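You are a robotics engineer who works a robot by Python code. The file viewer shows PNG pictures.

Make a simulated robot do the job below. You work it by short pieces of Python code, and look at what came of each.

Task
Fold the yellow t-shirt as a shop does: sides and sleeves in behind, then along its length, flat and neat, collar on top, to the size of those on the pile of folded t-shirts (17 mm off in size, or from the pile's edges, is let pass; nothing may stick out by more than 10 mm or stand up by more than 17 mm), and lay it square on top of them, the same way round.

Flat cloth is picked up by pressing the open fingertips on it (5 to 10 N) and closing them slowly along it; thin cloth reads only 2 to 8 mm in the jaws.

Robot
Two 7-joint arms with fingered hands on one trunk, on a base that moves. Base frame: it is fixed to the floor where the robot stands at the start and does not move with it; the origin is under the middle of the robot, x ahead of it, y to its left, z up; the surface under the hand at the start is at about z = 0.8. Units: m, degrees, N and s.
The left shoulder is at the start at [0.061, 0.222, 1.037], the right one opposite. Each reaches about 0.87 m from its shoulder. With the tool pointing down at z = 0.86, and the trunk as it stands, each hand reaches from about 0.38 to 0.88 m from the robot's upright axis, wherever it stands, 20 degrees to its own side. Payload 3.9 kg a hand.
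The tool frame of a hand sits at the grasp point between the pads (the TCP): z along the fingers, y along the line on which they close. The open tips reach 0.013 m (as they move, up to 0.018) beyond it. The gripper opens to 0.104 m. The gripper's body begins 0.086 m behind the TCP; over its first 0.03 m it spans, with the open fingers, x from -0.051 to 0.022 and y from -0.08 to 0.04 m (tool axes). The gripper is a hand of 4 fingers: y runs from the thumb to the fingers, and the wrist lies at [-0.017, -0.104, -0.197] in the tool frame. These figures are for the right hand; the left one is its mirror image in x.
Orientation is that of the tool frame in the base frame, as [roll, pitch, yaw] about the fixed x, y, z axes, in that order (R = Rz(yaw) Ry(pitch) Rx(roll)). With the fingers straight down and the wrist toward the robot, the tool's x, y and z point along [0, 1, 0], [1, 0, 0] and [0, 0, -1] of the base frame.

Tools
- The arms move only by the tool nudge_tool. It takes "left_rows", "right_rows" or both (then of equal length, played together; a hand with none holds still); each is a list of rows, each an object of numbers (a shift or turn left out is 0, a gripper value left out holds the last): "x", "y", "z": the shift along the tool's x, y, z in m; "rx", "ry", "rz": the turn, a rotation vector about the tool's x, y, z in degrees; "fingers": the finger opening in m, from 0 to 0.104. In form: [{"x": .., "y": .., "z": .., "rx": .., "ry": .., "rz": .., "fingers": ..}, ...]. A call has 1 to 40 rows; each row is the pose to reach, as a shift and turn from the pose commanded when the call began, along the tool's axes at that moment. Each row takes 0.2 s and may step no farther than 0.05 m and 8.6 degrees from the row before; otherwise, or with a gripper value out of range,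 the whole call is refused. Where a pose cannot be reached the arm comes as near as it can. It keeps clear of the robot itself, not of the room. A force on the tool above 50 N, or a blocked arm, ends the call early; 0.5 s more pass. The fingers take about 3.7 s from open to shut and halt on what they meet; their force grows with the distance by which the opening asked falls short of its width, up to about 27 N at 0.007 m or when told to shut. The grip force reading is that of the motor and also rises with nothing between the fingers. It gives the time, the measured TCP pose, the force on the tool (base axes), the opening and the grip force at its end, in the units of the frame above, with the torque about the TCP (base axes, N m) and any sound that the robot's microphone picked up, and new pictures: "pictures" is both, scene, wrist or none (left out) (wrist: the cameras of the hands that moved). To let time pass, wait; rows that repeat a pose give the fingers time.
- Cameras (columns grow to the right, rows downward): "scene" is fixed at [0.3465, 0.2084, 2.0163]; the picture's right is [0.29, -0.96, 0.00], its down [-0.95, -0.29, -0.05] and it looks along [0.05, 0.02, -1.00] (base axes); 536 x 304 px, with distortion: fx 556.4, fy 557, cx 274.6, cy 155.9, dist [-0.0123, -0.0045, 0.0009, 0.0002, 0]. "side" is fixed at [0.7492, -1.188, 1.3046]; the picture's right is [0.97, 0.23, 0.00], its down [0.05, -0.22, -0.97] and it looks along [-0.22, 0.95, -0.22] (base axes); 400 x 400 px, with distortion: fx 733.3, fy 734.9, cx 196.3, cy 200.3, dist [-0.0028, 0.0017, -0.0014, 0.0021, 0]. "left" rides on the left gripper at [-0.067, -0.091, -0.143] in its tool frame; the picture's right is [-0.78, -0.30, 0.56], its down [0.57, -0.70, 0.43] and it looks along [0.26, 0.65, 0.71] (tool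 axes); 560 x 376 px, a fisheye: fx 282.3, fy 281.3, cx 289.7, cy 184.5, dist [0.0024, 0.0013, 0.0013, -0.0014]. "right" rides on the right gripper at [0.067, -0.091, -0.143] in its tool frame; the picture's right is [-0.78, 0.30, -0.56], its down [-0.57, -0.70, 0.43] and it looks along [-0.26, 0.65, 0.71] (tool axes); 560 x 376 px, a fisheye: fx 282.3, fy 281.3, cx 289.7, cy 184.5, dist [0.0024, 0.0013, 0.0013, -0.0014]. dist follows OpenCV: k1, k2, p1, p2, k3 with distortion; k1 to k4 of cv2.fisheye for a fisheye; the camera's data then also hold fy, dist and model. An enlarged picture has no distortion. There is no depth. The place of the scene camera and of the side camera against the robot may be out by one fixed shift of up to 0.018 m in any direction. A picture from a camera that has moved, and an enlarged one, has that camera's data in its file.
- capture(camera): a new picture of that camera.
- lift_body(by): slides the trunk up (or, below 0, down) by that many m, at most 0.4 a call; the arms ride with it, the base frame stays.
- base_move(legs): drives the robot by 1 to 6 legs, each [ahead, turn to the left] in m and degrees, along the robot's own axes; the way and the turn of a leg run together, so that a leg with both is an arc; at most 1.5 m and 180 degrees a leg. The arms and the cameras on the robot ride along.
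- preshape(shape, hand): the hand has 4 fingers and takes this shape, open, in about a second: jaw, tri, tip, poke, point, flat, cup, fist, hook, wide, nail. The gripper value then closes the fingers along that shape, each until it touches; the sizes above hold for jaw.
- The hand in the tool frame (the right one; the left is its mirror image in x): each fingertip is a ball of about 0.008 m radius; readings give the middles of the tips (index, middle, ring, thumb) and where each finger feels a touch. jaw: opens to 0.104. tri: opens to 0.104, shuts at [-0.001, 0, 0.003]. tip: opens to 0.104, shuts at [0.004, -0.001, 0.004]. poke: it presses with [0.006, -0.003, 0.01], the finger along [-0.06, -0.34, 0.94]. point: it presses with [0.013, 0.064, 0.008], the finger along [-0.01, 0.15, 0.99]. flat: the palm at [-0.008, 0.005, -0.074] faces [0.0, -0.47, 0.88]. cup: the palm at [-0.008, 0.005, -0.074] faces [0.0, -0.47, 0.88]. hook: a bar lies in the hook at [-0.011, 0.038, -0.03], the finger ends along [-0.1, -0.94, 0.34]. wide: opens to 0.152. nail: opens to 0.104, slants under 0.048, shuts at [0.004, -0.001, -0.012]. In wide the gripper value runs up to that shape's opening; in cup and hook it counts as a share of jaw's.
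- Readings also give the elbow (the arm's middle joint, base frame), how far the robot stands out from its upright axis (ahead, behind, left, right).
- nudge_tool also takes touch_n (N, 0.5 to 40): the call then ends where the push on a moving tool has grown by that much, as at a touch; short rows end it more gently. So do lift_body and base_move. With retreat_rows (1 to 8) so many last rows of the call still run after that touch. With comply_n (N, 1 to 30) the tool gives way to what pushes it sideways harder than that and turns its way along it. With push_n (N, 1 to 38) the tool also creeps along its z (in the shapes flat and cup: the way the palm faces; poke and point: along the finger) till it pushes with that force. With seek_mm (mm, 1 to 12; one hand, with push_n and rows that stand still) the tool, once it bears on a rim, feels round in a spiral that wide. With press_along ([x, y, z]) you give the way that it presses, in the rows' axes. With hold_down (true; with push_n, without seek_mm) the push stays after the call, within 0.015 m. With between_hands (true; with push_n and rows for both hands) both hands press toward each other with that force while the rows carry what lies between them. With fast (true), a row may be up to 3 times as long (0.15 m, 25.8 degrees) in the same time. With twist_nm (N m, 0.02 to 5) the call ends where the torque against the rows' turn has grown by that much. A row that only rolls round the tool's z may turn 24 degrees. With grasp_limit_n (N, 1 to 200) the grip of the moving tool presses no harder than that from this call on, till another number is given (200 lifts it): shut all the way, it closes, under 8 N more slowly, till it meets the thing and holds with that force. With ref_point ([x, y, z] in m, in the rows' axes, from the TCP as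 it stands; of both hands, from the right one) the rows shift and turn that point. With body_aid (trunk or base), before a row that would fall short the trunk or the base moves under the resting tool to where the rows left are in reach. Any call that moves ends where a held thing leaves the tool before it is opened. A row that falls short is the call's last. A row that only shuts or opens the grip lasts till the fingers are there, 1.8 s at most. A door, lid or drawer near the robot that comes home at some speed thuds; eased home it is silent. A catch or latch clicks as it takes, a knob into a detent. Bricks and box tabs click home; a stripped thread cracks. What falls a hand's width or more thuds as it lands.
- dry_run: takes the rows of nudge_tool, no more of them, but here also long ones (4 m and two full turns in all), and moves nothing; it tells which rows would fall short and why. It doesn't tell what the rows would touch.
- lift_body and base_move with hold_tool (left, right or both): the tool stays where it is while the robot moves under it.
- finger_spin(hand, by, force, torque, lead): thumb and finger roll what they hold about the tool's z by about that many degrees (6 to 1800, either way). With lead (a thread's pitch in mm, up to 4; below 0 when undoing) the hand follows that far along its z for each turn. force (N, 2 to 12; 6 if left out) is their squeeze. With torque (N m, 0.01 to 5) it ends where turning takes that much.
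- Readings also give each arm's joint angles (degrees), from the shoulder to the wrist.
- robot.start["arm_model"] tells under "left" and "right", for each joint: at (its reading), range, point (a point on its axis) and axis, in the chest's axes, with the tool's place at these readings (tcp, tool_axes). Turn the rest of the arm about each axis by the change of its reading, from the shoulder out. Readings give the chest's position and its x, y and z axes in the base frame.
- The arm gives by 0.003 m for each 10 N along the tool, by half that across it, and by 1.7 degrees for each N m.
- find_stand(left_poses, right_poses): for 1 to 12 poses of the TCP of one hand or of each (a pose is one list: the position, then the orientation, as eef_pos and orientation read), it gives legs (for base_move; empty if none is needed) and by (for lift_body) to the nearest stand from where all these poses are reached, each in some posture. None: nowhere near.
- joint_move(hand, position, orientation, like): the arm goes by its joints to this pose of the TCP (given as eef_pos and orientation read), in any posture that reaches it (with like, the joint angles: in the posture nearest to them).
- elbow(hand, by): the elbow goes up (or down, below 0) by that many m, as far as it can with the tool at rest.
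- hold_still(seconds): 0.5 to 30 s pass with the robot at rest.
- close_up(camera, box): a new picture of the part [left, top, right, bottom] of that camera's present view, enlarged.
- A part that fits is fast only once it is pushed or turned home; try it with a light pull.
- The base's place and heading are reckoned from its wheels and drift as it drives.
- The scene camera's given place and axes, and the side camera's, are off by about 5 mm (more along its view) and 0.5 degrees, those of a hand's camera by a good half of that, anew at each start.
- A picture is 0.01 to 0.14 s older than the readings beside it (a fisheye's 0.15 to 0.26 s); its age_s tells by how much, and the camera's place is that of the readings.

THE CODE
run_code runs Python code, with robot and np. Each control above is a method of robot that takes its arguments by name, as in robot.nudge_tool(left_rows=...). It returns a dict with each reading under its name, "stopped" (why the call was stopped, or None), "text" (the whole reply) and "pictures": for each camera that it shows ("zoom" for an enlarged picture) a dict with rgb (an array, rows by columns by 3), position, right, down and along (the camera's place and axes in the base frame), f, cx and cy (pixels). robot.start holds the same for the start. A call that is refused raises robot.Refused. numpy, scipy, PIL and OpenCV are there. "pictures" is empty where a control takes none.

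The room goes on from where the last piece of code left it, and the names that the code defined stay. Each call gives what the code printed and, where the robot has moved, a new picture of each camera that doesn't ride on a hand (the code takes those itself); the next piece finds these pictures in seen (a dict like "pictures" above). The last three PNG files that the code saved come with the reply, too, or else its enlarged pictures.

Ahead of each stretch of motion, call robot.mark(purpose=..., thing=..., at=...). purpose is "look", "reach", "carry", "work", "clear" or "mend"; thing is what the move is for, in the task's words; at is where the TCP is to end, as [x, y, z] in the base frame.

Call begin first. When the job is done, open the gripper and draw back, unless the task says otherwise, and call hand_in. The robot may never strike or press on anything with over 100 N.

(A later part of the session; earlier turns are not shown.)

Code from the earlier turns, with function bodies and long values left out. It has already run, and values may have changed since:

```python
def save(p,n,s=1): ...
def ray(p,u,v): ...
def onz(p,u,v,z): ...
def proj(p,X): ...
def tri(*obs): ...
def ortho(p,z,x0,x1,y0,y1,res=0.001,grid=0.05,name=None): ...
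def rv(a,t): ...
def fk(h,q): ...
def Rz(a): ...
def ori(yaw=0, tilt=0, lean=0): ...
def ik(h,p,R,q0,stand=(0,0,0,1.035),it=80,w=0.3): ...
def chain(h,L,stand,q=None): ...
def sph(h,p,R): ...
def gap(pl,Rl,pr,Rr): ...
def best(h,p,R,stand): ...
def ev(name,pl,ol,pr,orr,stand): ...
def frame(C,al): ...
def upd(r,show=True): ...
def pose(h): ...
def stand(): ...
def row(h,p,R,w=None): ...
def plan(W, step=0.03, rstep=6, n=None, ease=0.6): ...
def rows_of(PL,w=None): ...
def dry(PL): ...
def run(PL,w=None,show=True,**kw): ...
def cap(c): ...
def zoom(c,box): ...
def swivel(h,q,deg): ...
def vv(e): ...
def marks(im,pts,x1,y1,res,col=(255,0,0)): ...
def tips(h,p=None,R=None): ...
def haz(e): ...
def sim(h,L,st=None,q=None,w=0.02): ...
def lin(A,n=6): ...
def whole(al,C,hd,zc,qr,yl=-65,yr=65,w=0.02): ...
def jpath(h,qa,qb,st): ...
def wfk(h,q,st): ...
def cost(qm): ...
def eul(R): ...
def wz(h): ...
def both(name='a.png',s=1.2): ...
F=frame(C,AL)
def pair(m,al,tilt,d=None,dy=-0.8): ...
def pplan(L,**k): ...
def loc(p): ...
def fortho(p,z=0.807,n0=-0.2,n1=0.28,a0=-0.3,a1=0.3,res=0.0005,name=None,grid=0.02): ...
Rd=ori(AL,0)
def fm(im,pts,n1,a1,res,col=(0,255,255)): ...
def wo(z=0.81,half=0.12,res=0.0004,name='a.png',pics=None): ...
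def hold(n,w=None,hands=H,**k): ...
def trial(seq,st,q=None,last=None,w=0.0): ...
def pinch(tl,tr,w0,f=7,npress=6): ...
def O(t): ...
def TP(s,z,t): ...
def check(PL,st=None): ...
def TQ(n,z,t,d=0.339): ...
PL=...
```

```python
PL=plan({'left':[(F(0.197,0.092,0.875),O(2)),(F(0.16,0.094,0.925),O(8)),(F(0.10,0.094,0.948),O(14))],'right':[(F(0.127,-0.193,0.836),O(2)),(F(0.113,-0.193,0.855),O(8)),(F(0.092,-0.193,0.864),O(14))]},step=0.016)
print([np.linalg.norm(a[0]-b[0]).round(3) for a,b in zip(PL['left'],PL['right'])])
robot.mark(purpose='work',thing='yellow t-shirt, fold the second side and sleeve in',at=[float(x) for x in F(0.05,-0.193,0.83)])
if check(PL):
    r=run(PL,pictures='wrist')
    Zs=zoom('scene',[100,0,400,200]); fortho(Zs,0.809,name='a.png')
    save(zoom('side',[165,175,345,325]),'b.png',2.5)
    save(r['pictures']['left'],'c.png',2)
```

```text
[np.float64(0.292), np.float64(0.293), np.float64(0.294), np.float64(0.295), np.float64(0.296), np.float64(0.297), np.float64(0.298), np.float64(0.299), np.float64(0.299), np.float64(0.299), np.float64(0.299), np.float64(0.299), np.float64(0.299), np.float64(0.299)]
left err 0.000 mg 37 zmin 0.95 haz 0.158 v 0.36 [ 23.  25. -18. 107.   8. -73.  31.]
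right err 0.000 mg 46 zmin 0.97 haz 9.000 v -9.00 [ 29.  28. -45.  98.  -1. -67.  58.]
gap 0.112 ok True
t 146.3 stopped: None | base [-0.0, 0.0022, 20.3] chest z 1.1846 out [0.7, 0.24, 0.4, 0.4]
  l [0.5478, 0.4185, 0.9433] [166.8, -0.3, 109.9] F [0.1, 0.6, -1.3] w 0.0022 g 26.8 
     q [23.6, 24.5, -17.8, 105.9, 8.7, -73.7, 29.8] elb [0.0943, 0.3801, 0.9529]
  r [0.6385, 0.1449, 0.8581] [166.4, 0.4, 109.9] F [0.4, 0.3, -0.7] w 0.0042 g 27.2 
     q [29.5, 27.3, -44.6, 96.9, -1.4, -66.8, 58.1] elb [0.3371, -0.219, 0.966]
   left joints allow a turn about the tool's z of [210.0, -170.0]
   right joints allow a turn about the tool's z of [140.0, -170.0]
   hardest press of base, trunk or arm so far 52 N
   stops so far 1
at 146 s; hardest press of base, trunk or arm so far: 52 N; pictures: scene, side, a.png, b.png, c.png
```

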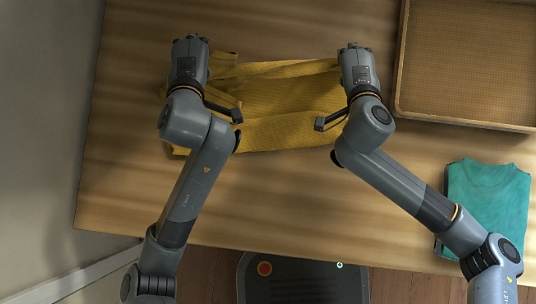

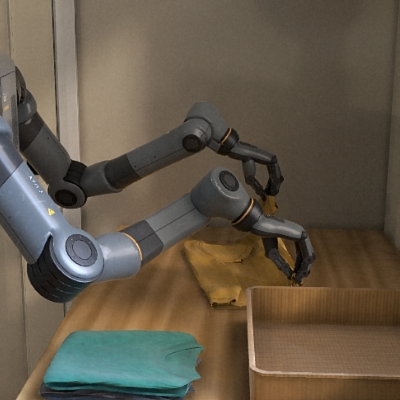

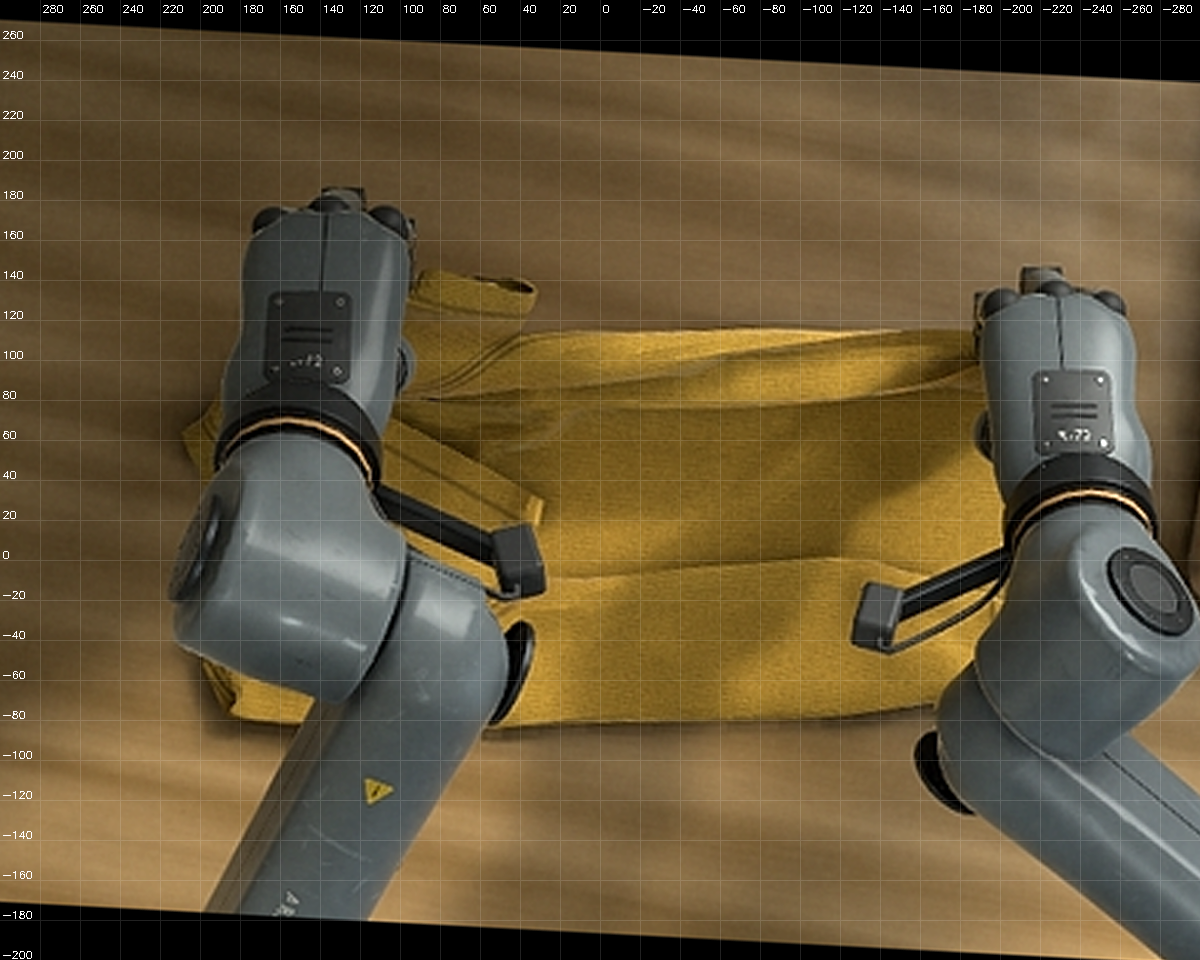

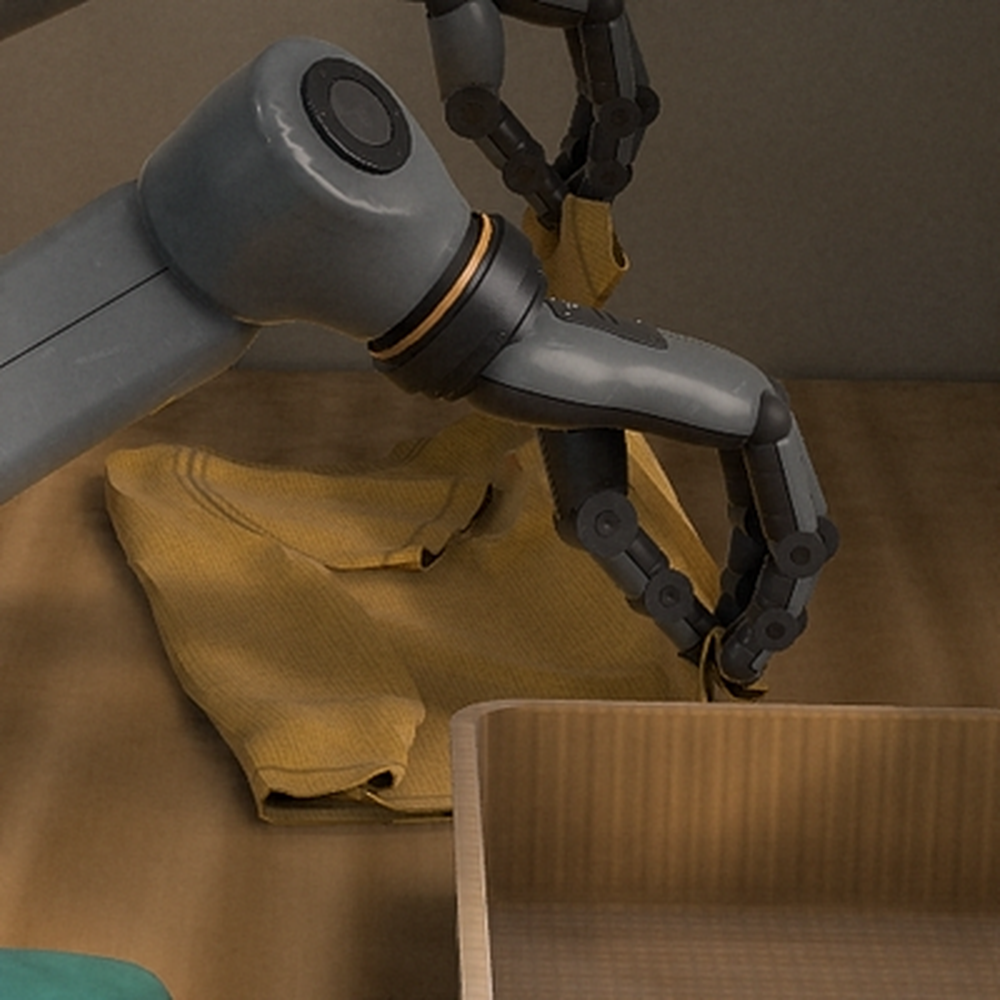

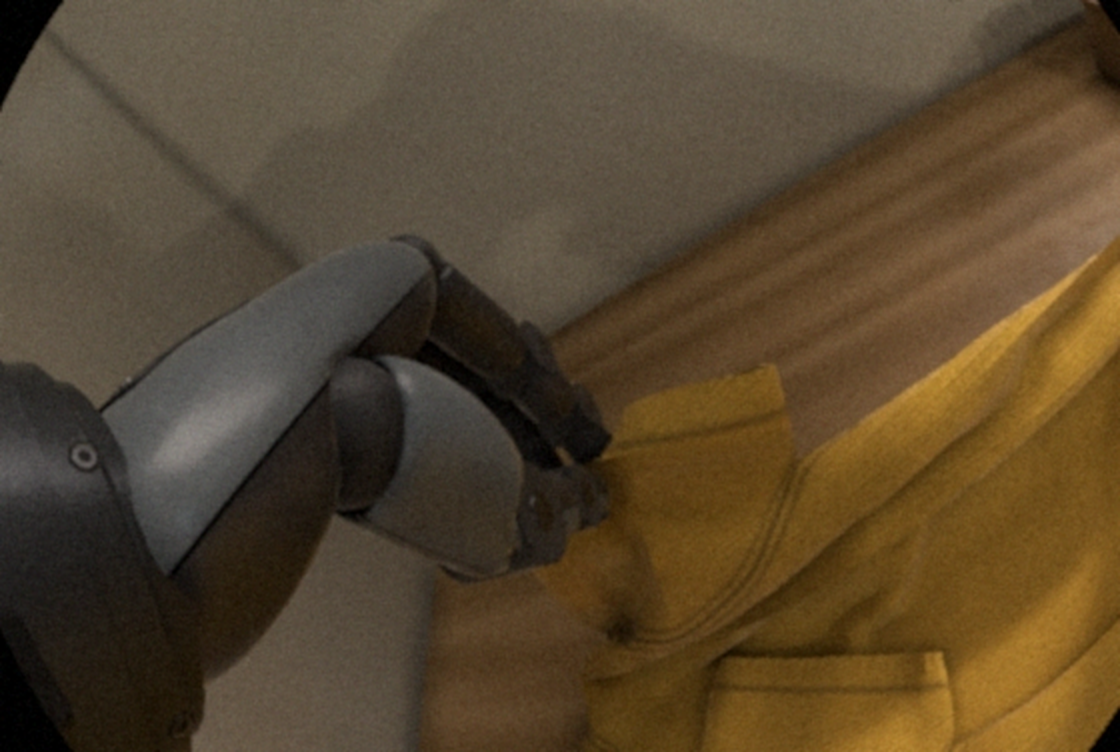

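```python
PL=plan({'left':[(F(0.045,0.096,0.928),O(20)),(F(-0.005,0.098,0.885),O(26)),(F(-0.026,0.099,0.845),O(30))],'right':[(F(0.078,-0.193,0.855),O(20)),(F(0.069,-0.192,0.845),O(26)),(F(0.068,-0.191,0.832),O(30))]},step=0.014)
print([np.linalg.norm(a[0]-b[0]).round(3) for a,b in zip(PL['left'],PL['right'])])
if check(PL):
    r=run(PL,pictures='wrist')
    Zs=zoom('scene',[100,0,400,200]); fortho(Zs,0.811,name='a.png')
    save(zoom('side',[165,195,325,325]),'b.png',2.5)
    im=np.hstack([zoom('left',[240,60,460,280])['rgb'],zoom('right',[130,80,350,300])['rgb']]); save({'rgb':im},'c.png',1.2)
```

```text
[np.float64(0.3), np.float64(0.3), np.float64(0.3), np.float64(0.3), np.float64(0.3), np.float64(0.3), np.float64(0.3), np.float64(0.3), np.float64(0.301), np.float64(0.302), np.float64(0.303), np.float64(0.304), np.float64(0.304), np.float64(0.305), np.float64(0.305)]
left err 0.000 mg 21 zmin 0.91 haz 0.152 v 0.36 [-16.  20. -22. 119. -24. -38.  40.]
right err 0.000 mg 43 zmin 0.94 haz 9.000 v -9.00 [ 17.  28. -48.  97. -31. -53.  75.]
gap 0.120 ok True
t 149.6 stopped: None | base [-0.0, 0.0022, 20.3] chest z 1.1849 out [0.66, 0.24, 0.37, 0.41]
  l [0.4269, 0.3784, 0.8443] [150.0, 0.3, 109.8] F [-0.3, 0.7, -1.3] w 0.002 g 26.9 
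     q [-16.1, 19.5, -21.5, 119.4, -23.6, -37.5, 39.6] elb [-0.0961, 0.2929, 0.9127]
  r [0.614, 0.1384, 0.8323] [149.8, -0.3, 110.2] F [0.1, 0.2, -0.7] w 0.004 g 26.8 
     q [17.6, 28.3, -48.2, 96.6, -31.7, -52.2, 76.0] elb [0.287, -0.251, 0.939]
   left joints allow a turn about the tool's z of [70.0, -30.0]
   right joints allow a turn about the tool's z of [70.0, -360.0]
   hardest press of base, trunk or arm so far 52 N
   stops so far 1
at 150 s; hardest press of base, trunk or arm so far: 52 N; pictures: scene, side, a.png, b.png, c.png
```

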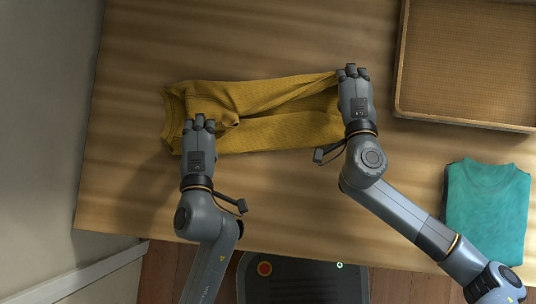

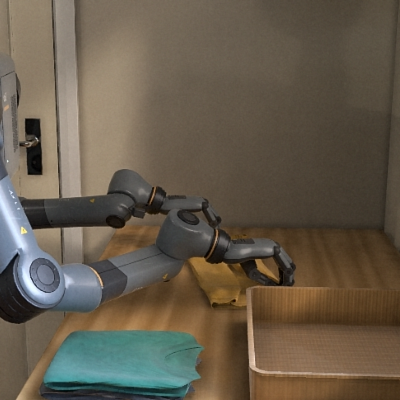

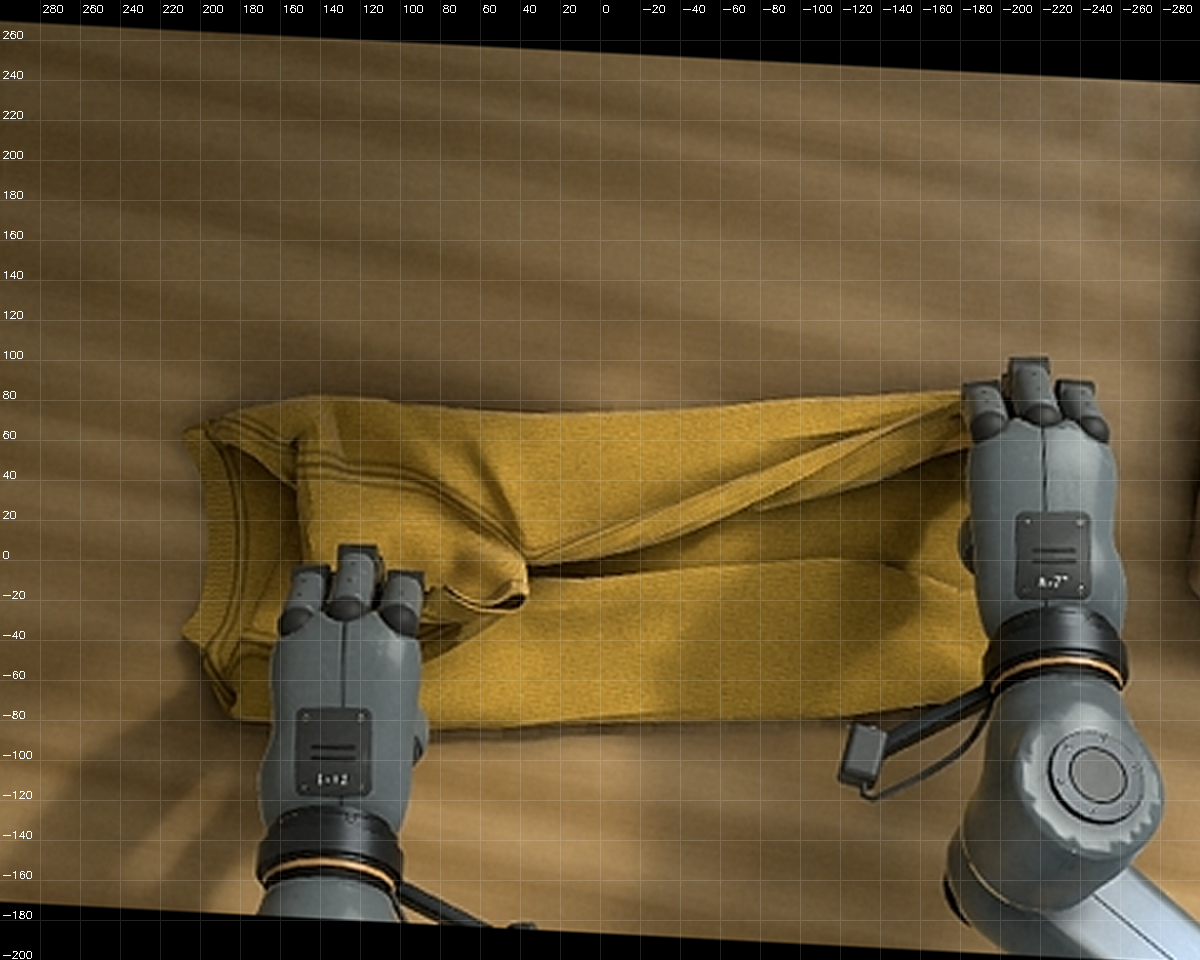

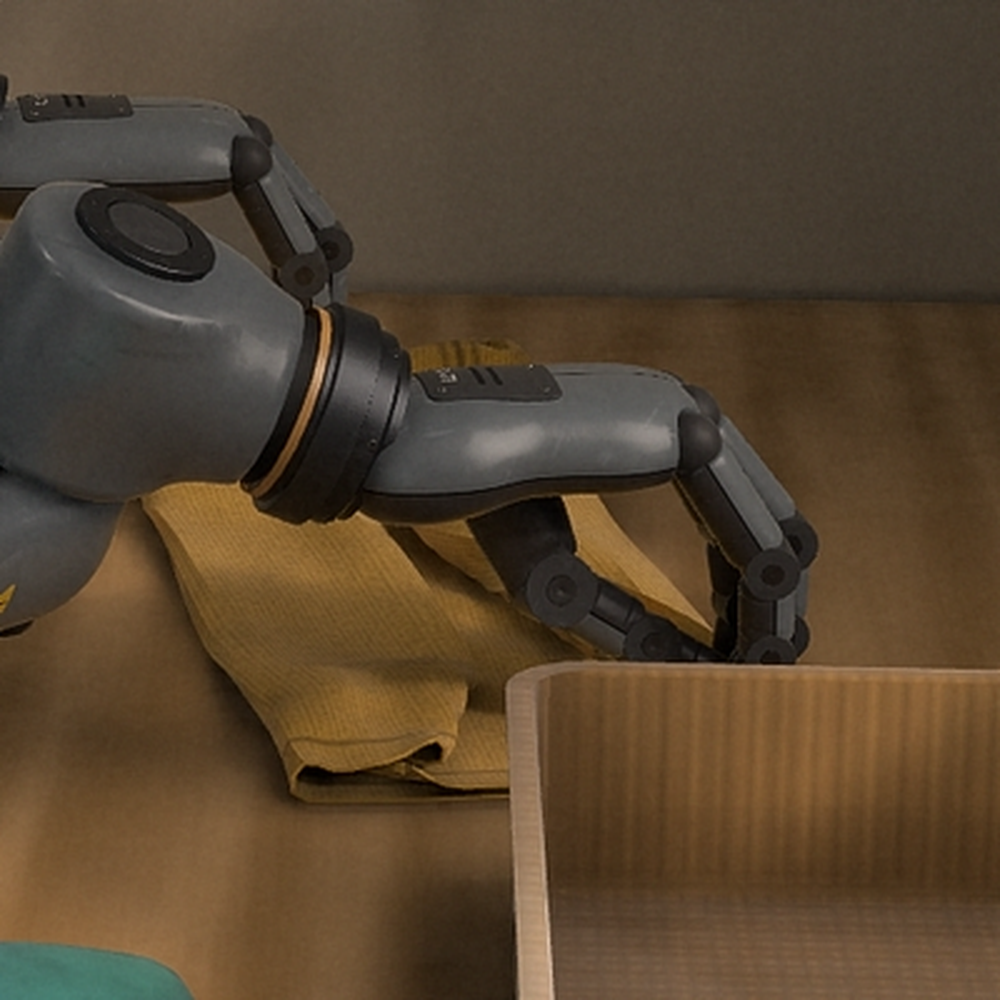

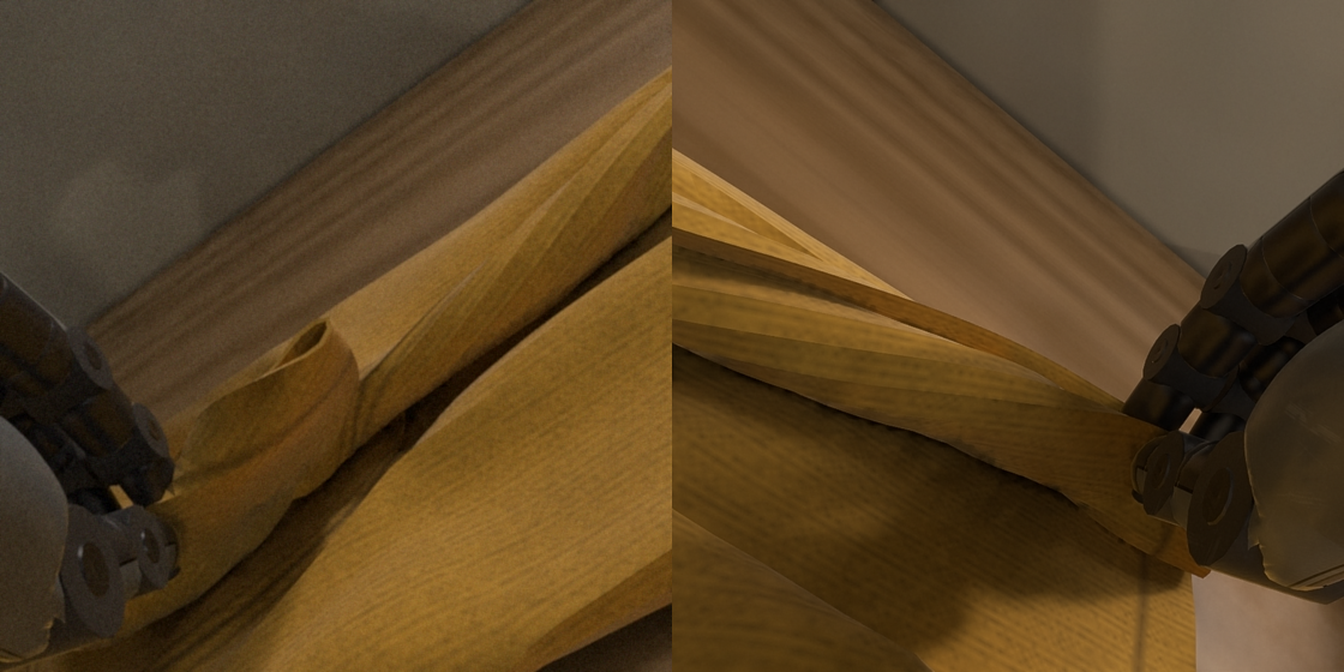

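```python
PL=plan({'left':[(F(-0.006,0.102,0.838),O(35))],'right':[(F(0.088,-0.19,0.832),O(36))]},step=0.005)
if check(PL):
    r=run(PL)
    Zs=zoom('scene',[140,30,390,190]); fortho(Zs,0.815,n0=-0.13,n1=0.16,a0=-0.26,a1=0.24,res=0.0004,name='a.png')
    im=np.hstack([zoom('left',[240,60,460,280])['rgb'],zoom('right',[130,80,350,300])['rgb']]); save({'rgb':im},'c.png',1.2)
```

```text
left err 0.000 mg 25 zmin 0.91 haz 0.205 v 0.31 [-15.  15. -19. 113. -30. -29.  42.]
right err 0.000 mg 48 zmin 0.94 haz 9.000 v -9.00 [ 18.  27. -48.  90. -42. -47.  84.]
gap 0.129 ok True
t 151.5 stopped: None | base [-0.0, 0.0022, 20.3] chest z 1.1853 out [0.67, 0.24, 0.35, 0.4]
  l [0.4448, 0.3889, 0.8383] [144.9, -0.2, 110.3] F [-0.6, 0.9, -1.6] w 0.002 g 26.7 
     q [-15.4, 15.0, -19.2, 112.9, -31.0, -28.5, 42.6] elb [-0.085, 0.2752, 0.907]
  r [0.6334, 0.1467, 0.8319] [144.1, 0.1, 109.8] F [-0.2, 0.4, -0.6] w 0.002 g 26.8 
     q [18.5, 26.3, -47.7, 89.9, -41.7, -47.5, 83.4] elb [0.2881, -0.2398, 0.9382]
   left joints allow a turn about the tool's z of [340.0, -20.0]
   right joints allow a turn about the tool's z of [70.0, -360.0]
   hardest press of base, trunk or arm so far 52 N
   stops so far 1
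at 152 s; hardest press of base, trunk or arm so far: 52 N; pictures: scene, side, a.png, c.png
```

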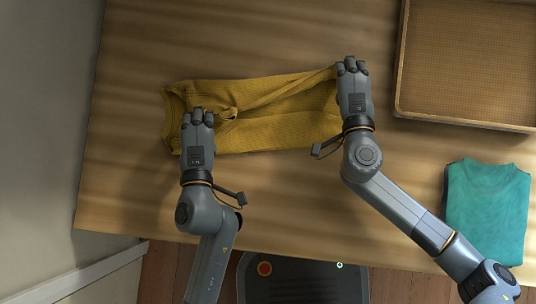

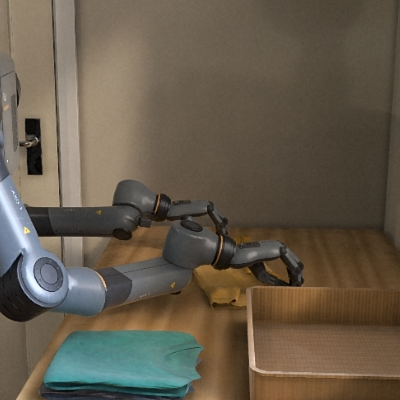

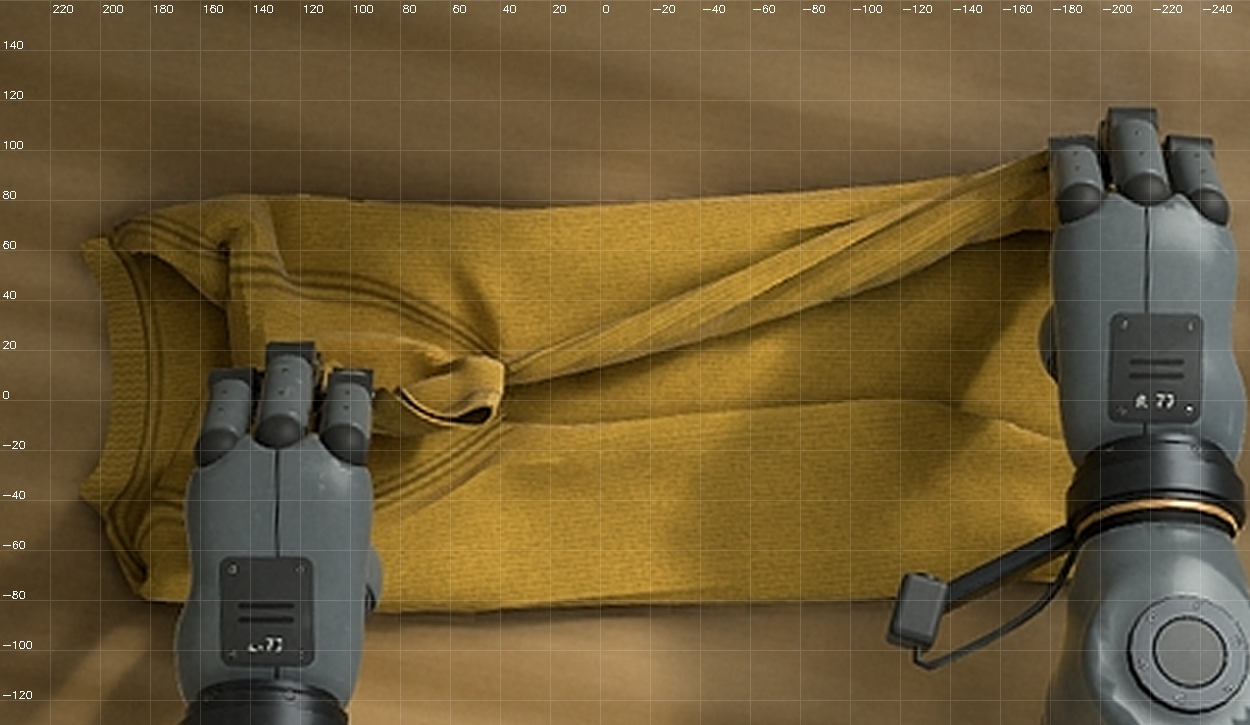

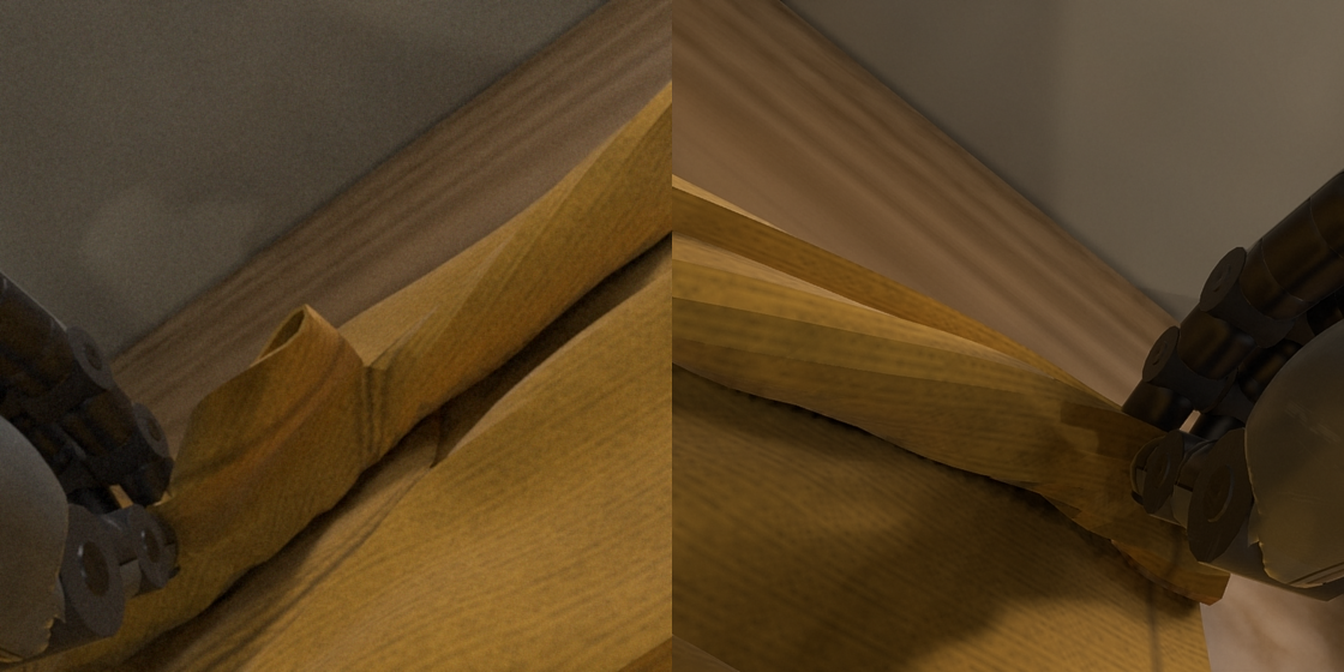

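```python
PL=plan({'left':[(F(0.03,0.10,0.895),O(28)),(F(0.12,0.096,0.93),O(18)),(F(0.2,0.092,0.89),O(10)),(F(0.238,0.088,0.832),O(6))],'right':[(F(0.095,-0.191,0.848),O(28)),(F(0.118,-0.192,0.852),O(18)),(F(0.142,-0.194,0.84),O(10)),(F(0.154,-0.196,0.826),O(6))]},step=0.02)
print([np.linalg.norm(a[0]-b[0]).round(3) for a,b in zip(PL['left'],PL['right'])])
robot.mark(purpose='mend',thing='yellow t-shirt, open the second side out again',at=[float(x) for x in PL['right'][-1][0]])
if check(PL):
    r=run(PL,pictures='wrist')
    Zs=zoom('scene',[100,0,400,200]); fortho(Zs,0.809,name='a.png')
    save(zoom('side',[165,175,345,325]),'b.png',2.5)
    im=np.hstack([r['pictures']['left']['rgb'][:,200:],r['pictures']['right']['rgb'][:,:360]]); save({'rgb':im},'c.png',2)
```

```text
[np.float64(0.306), np.float64(0.305), np.float64(0.305), np.float64(0.304), np.float64(0.303), np.float64(0.301), np.float64(0.3), np.float64(0.299), np.float64(0.299), np.float64(0.298), np.float64(0.298), np.float64(0.297), np.float64(0.296), np.float64(0.296), np.float64(0.296), np.float64(0.296), np.float64(0.296), np.float64(0.296), np.float64(0.296), np.float64(0.296)]
left err 0.000 mg 26 zmin 0.91 haz 0.152 v 0.36 [ 50.  16. -25.  48.  17. -49.  26.]
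right err 0.000 mg 45 zmin 0.94 haz 9.000 v -9.00 [ 41.  22. -44.  76.  11. -61.  52.]
gap 0.116 ok True
t 156.8 stopped: None | base [-0.0, 0.0022, 20.3] chest z 1.1855 out [0.84, 0.24, 0.33, 0.37]
  l [0.6782, 0.4599, 0.8317] [174.0, -0.3, 109.8] F [-0.5, 0.3, -0.4] w 0.002 g 27.0 
     q [49.8, 16.5, -25.0, 47.6, 17.4, -48.8, 25.5] elb [0.2161, 0.3511, 1.0293]
  r [0.6967, 0.1641, 0.8254] [174.0, -0.1, 110.0] F [0.4, 0.3, -0.2] w 0.002 g 27.3 
     q [40.6, 21.9, -44.3, 75.3, 10.9, -61.1, 52.0] elb [0.3689, -0.168, 0.994]
   left joints allow a turn about the tool's z of [30.0, -40.0]
   right joints allow a turn about the tool's z of [80.0, -90.0]
   hardest press of base, trunk or arm so far 52 N
   stops so far 1
at 157 s; hardest press of base, trunk or arm so far: 52 N; pictures: scene, side, a.png, b.png, c.png
```

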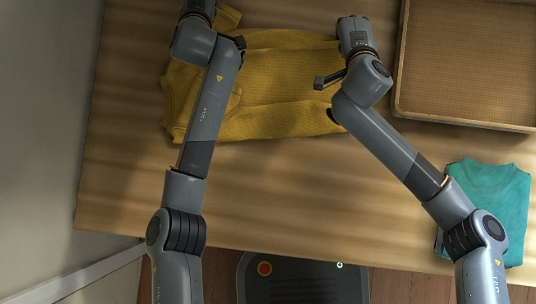

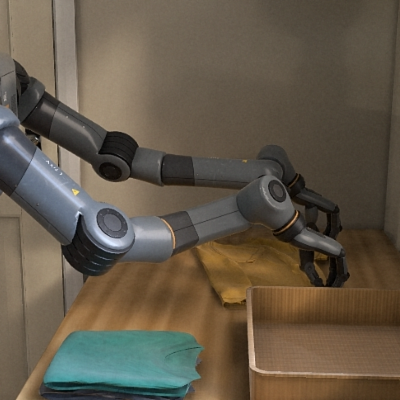

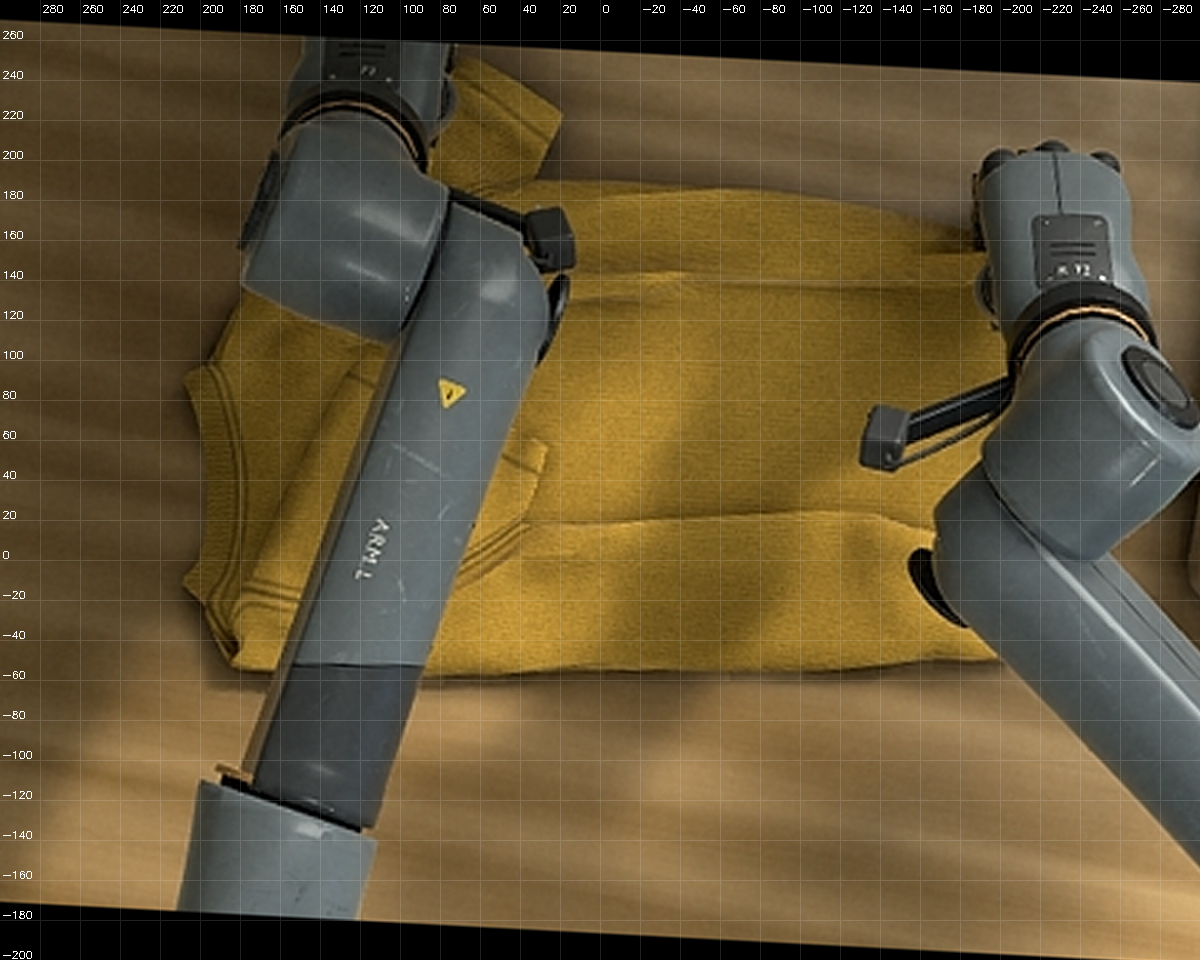

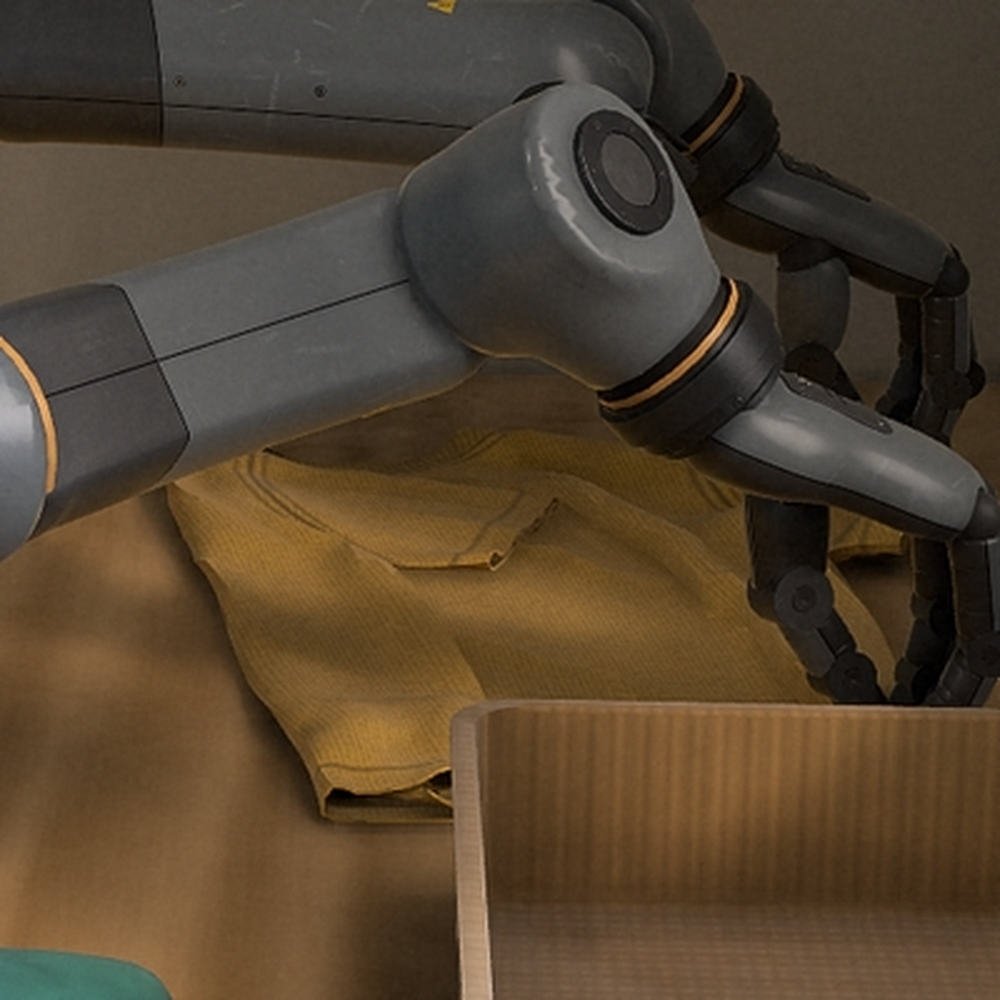

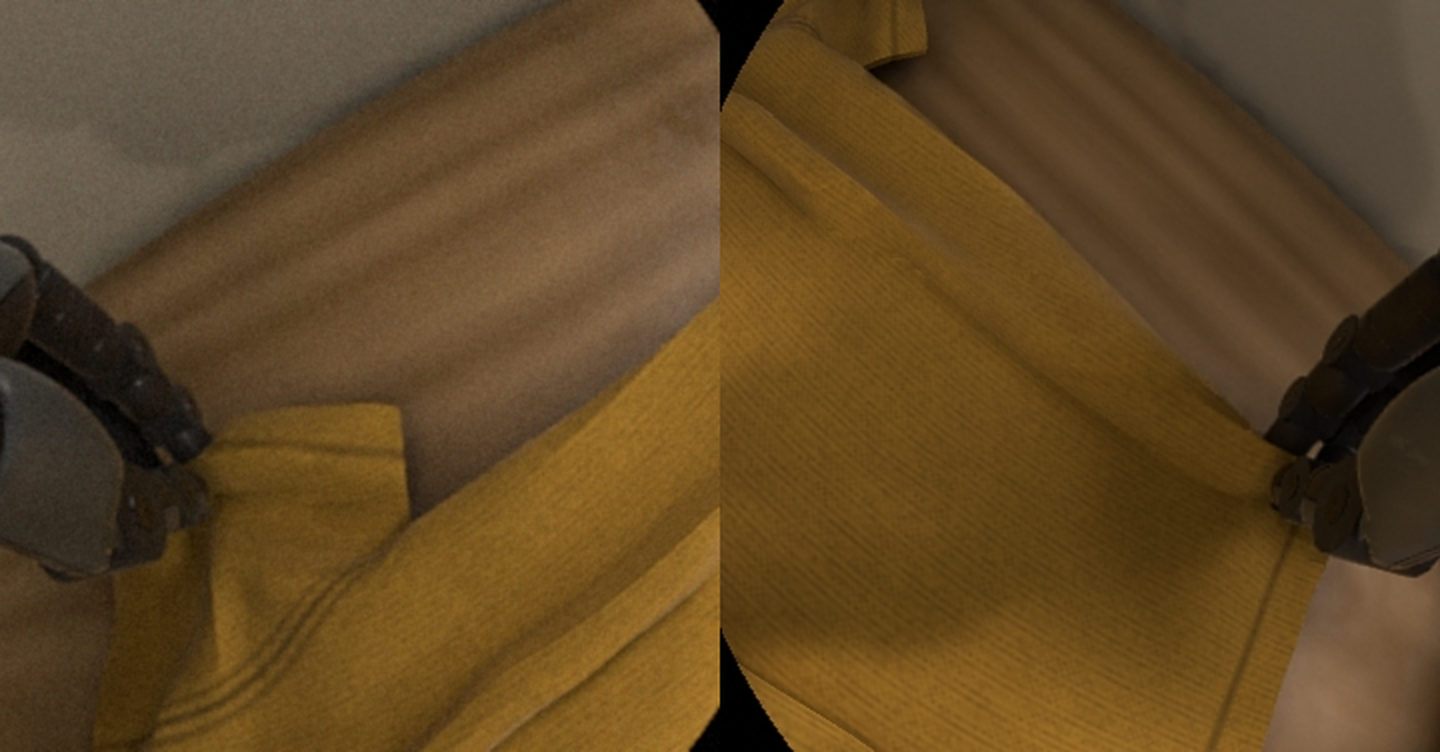

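```python
PL=plan({'left':[(F(0.20,0.09,0.875),O(14)),(F(0.135,0.094,0.922),O(24)),(F(0.07,0.097,0.895),O(32)),(F(0.02,0.098,0.85),O(37))],'right':[(F(0.148,-0.195,0.836),O(14)),(F(0.13,-0.193,0.845),O(24)),(F(0.112,-0.192,0.842),O(32)),(F(0.10,-0.191,0.833),O(37))]},step=0.016)
print([np.linalg.norm(a[0]-b[0]).round(3) for a,b in zip(PL['left'],PL['right'])])
robot.mark(purpose='work',thing='yellow t-shirt, fold the second side and sleeve in',at=[float(x) for x in PL['right'][-1][0]])
def look(z=0.815,n0=-0.11,n1=0.19):
    Zs=zoom('scene',[135,15,390,185]); fortho(Zs,z,n0=n0,n1=n1,a0=-0.26,a1=0.24,res=0.0004,name='a.png')
    save(zoom('side',[175,200,315,320]),'b.png',2.5)
    im=np.hstack([zoom('left',[240,40,480,280])['rgb'],zoom('right',[110,60,350,300])['rgb']]); save({'rgb':im},'c.png',1.2)
if check(PL):
    r=run(PL); look()
```

```text
[np.float64(0.296), np.float64(0.295), np.float64(0.294), np.float64(0.293), np.float64(0.293), np.float64(0.292), np.float64(0.293), np.float64(0.294), np.float64(0.295), np.float64(0.297), np.float64(0.297), np.float64(0.297), np.float64(0.297), np.float64(0.297), np.float64(0.297), np.float64(0.298), np.float64(0.298), np.float64(0.299), np.float64(0.299), np.float64(0.3), np.float64(0.3)]
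left err 0.000 mg 33 zmin 0.90 haz 0.159 v 0.35 [-11.  15. -19. 110. -32. -28.  45.]
right err 0.000 mg 45 zmin 0.94 haz 9.000 v -9.00 [ 19.  25. -46.  87. -44. -45.  84.]
gap 0.110 ok True
t 161.6 stopped: None | base [-0.0, 0.0022, 20.3] chest z 1.1849 out [0.68, 0.24, 0.35, 0.4]
  l [0.4705, 0.3927, 0.8498] [142.9, 0.2, 110.2] F [-0.3, 0.8, -1.6] w 0.002 g 27.3 
     q [-11.0, 14.6, -18.9, 109.9, -31.7, -28.1, 44.2] elb [-0.0631, 0.2821, 0.9031]
  r [0.6438, 0.1491, 0.8334] [143.4, 0.3, 110.0] F [0.1, 0.2, -0.7] w 0.002 g 27.2 
     q [19.3, 25.4, -46.7, 87.8, -42.5, -45.9, 83.6] elb [0.291, -0.234, 0.9369]
   left joints allow a turn about the tool's z of [340.0, -20.0]
   right joints allow a turn about the tool's z of [70.0, -360.0]
   hardest press of base, trunk or arm so far 52 N
   stops so far 1
at 162 s; hardest press of base, trunk or arm so far: 52 N; pictures: scene, side, a.png, b.png, c.png
```

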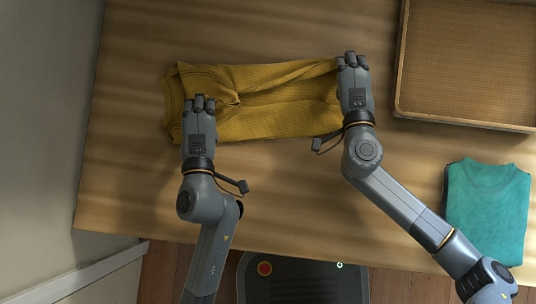

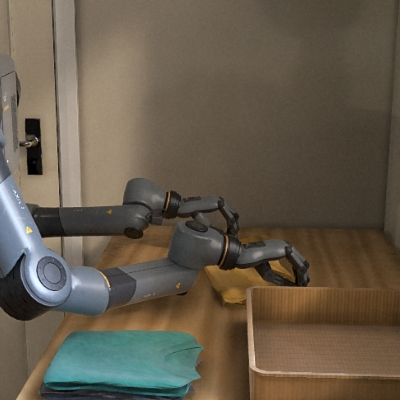

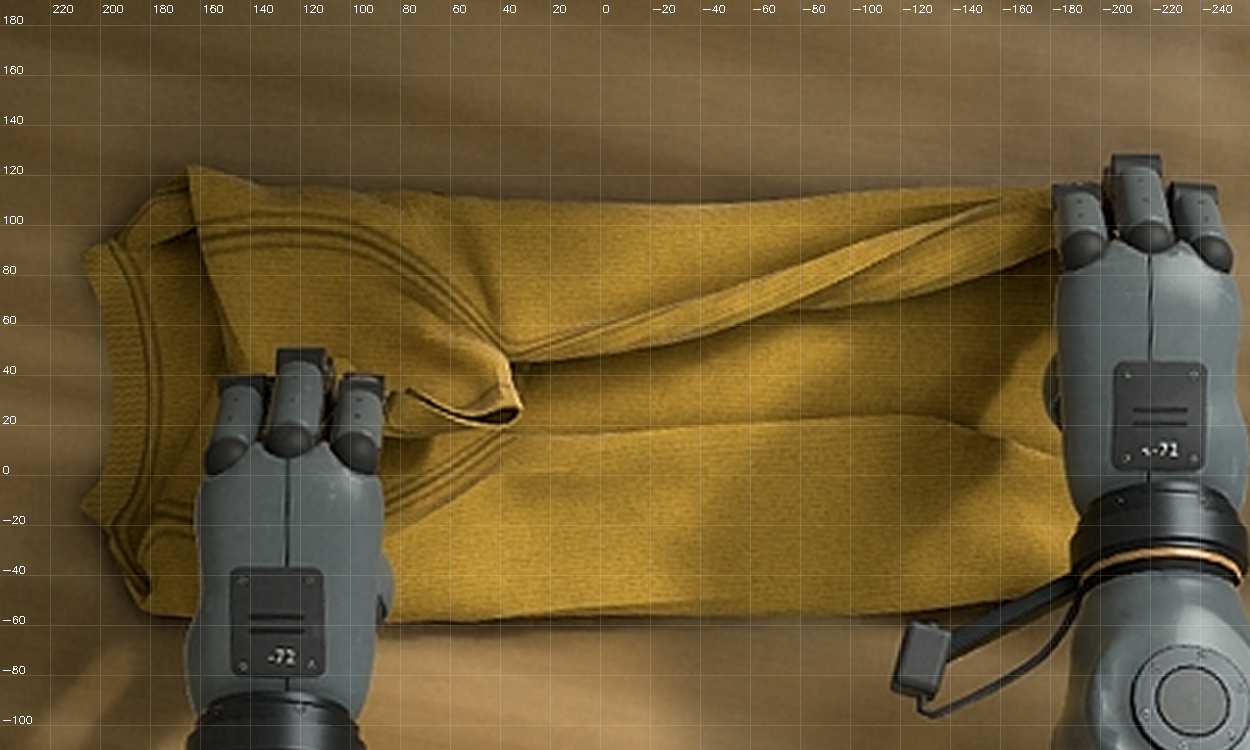

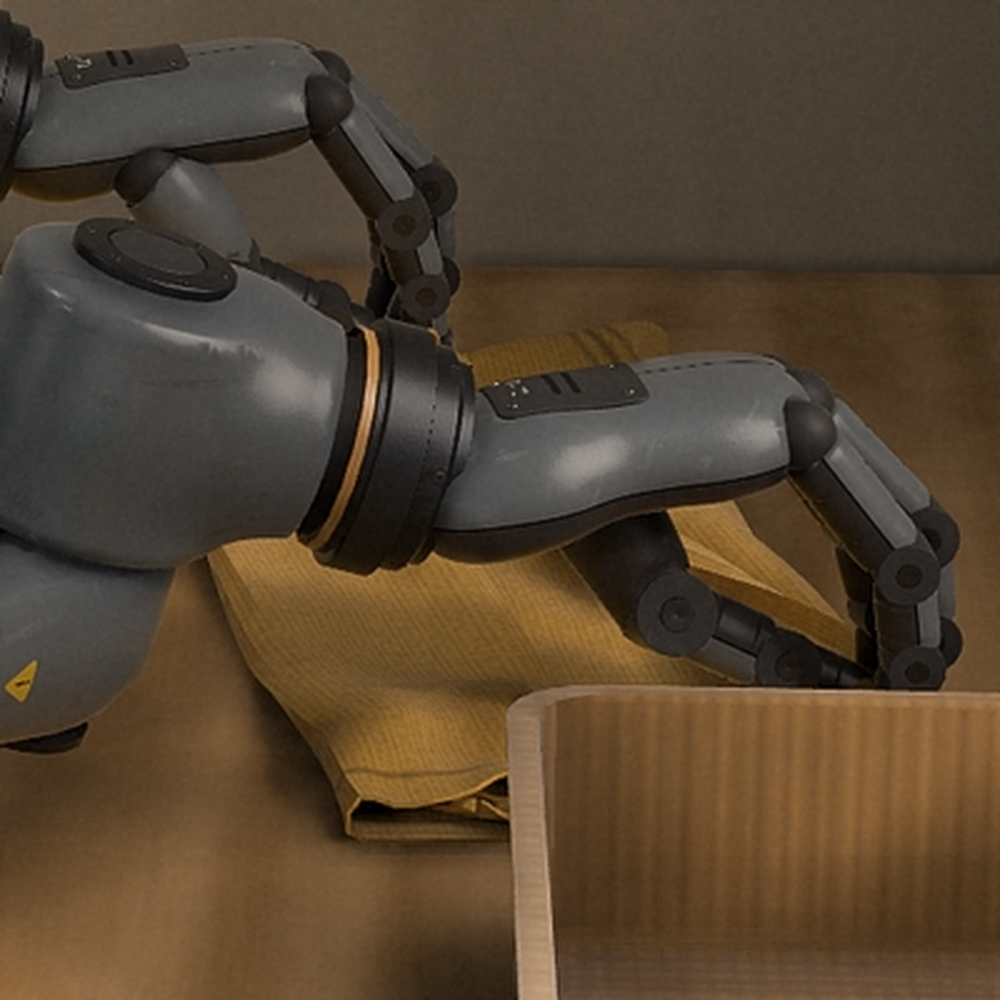

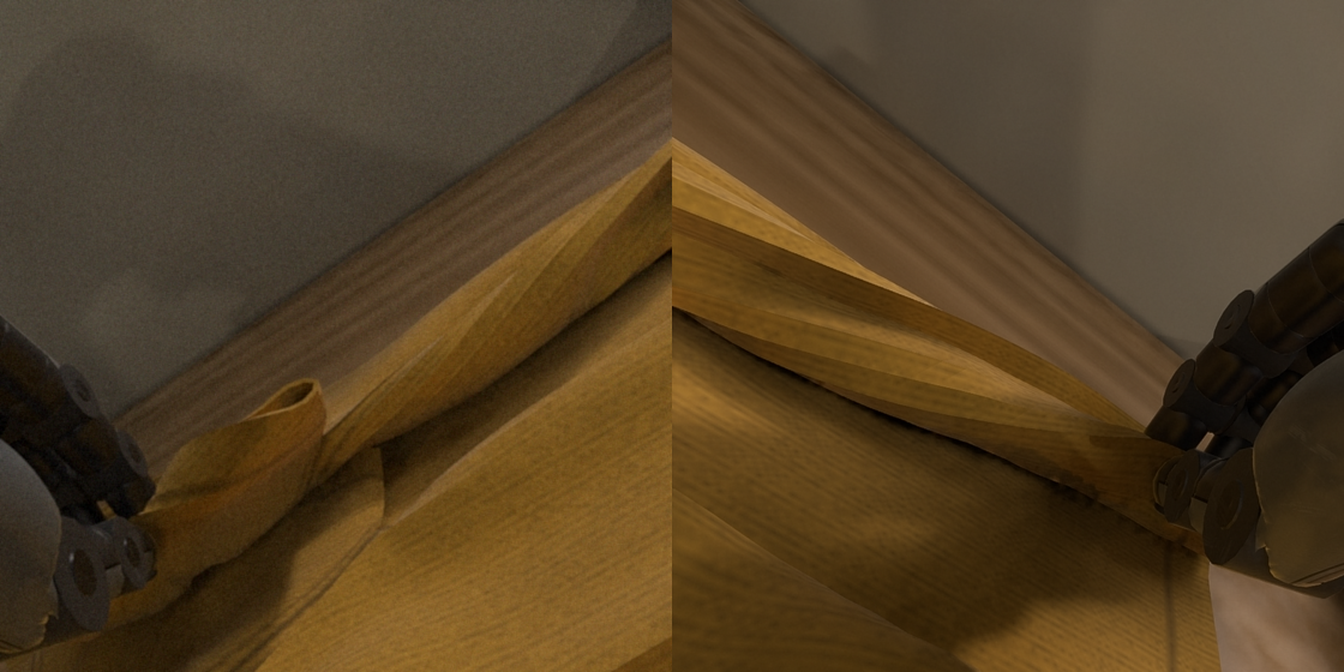

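```python
look()
```

```text
at 162 s; hardest press of base, trunk or arm so far: 52 N; pictures: a.png, b.png, c.png
```

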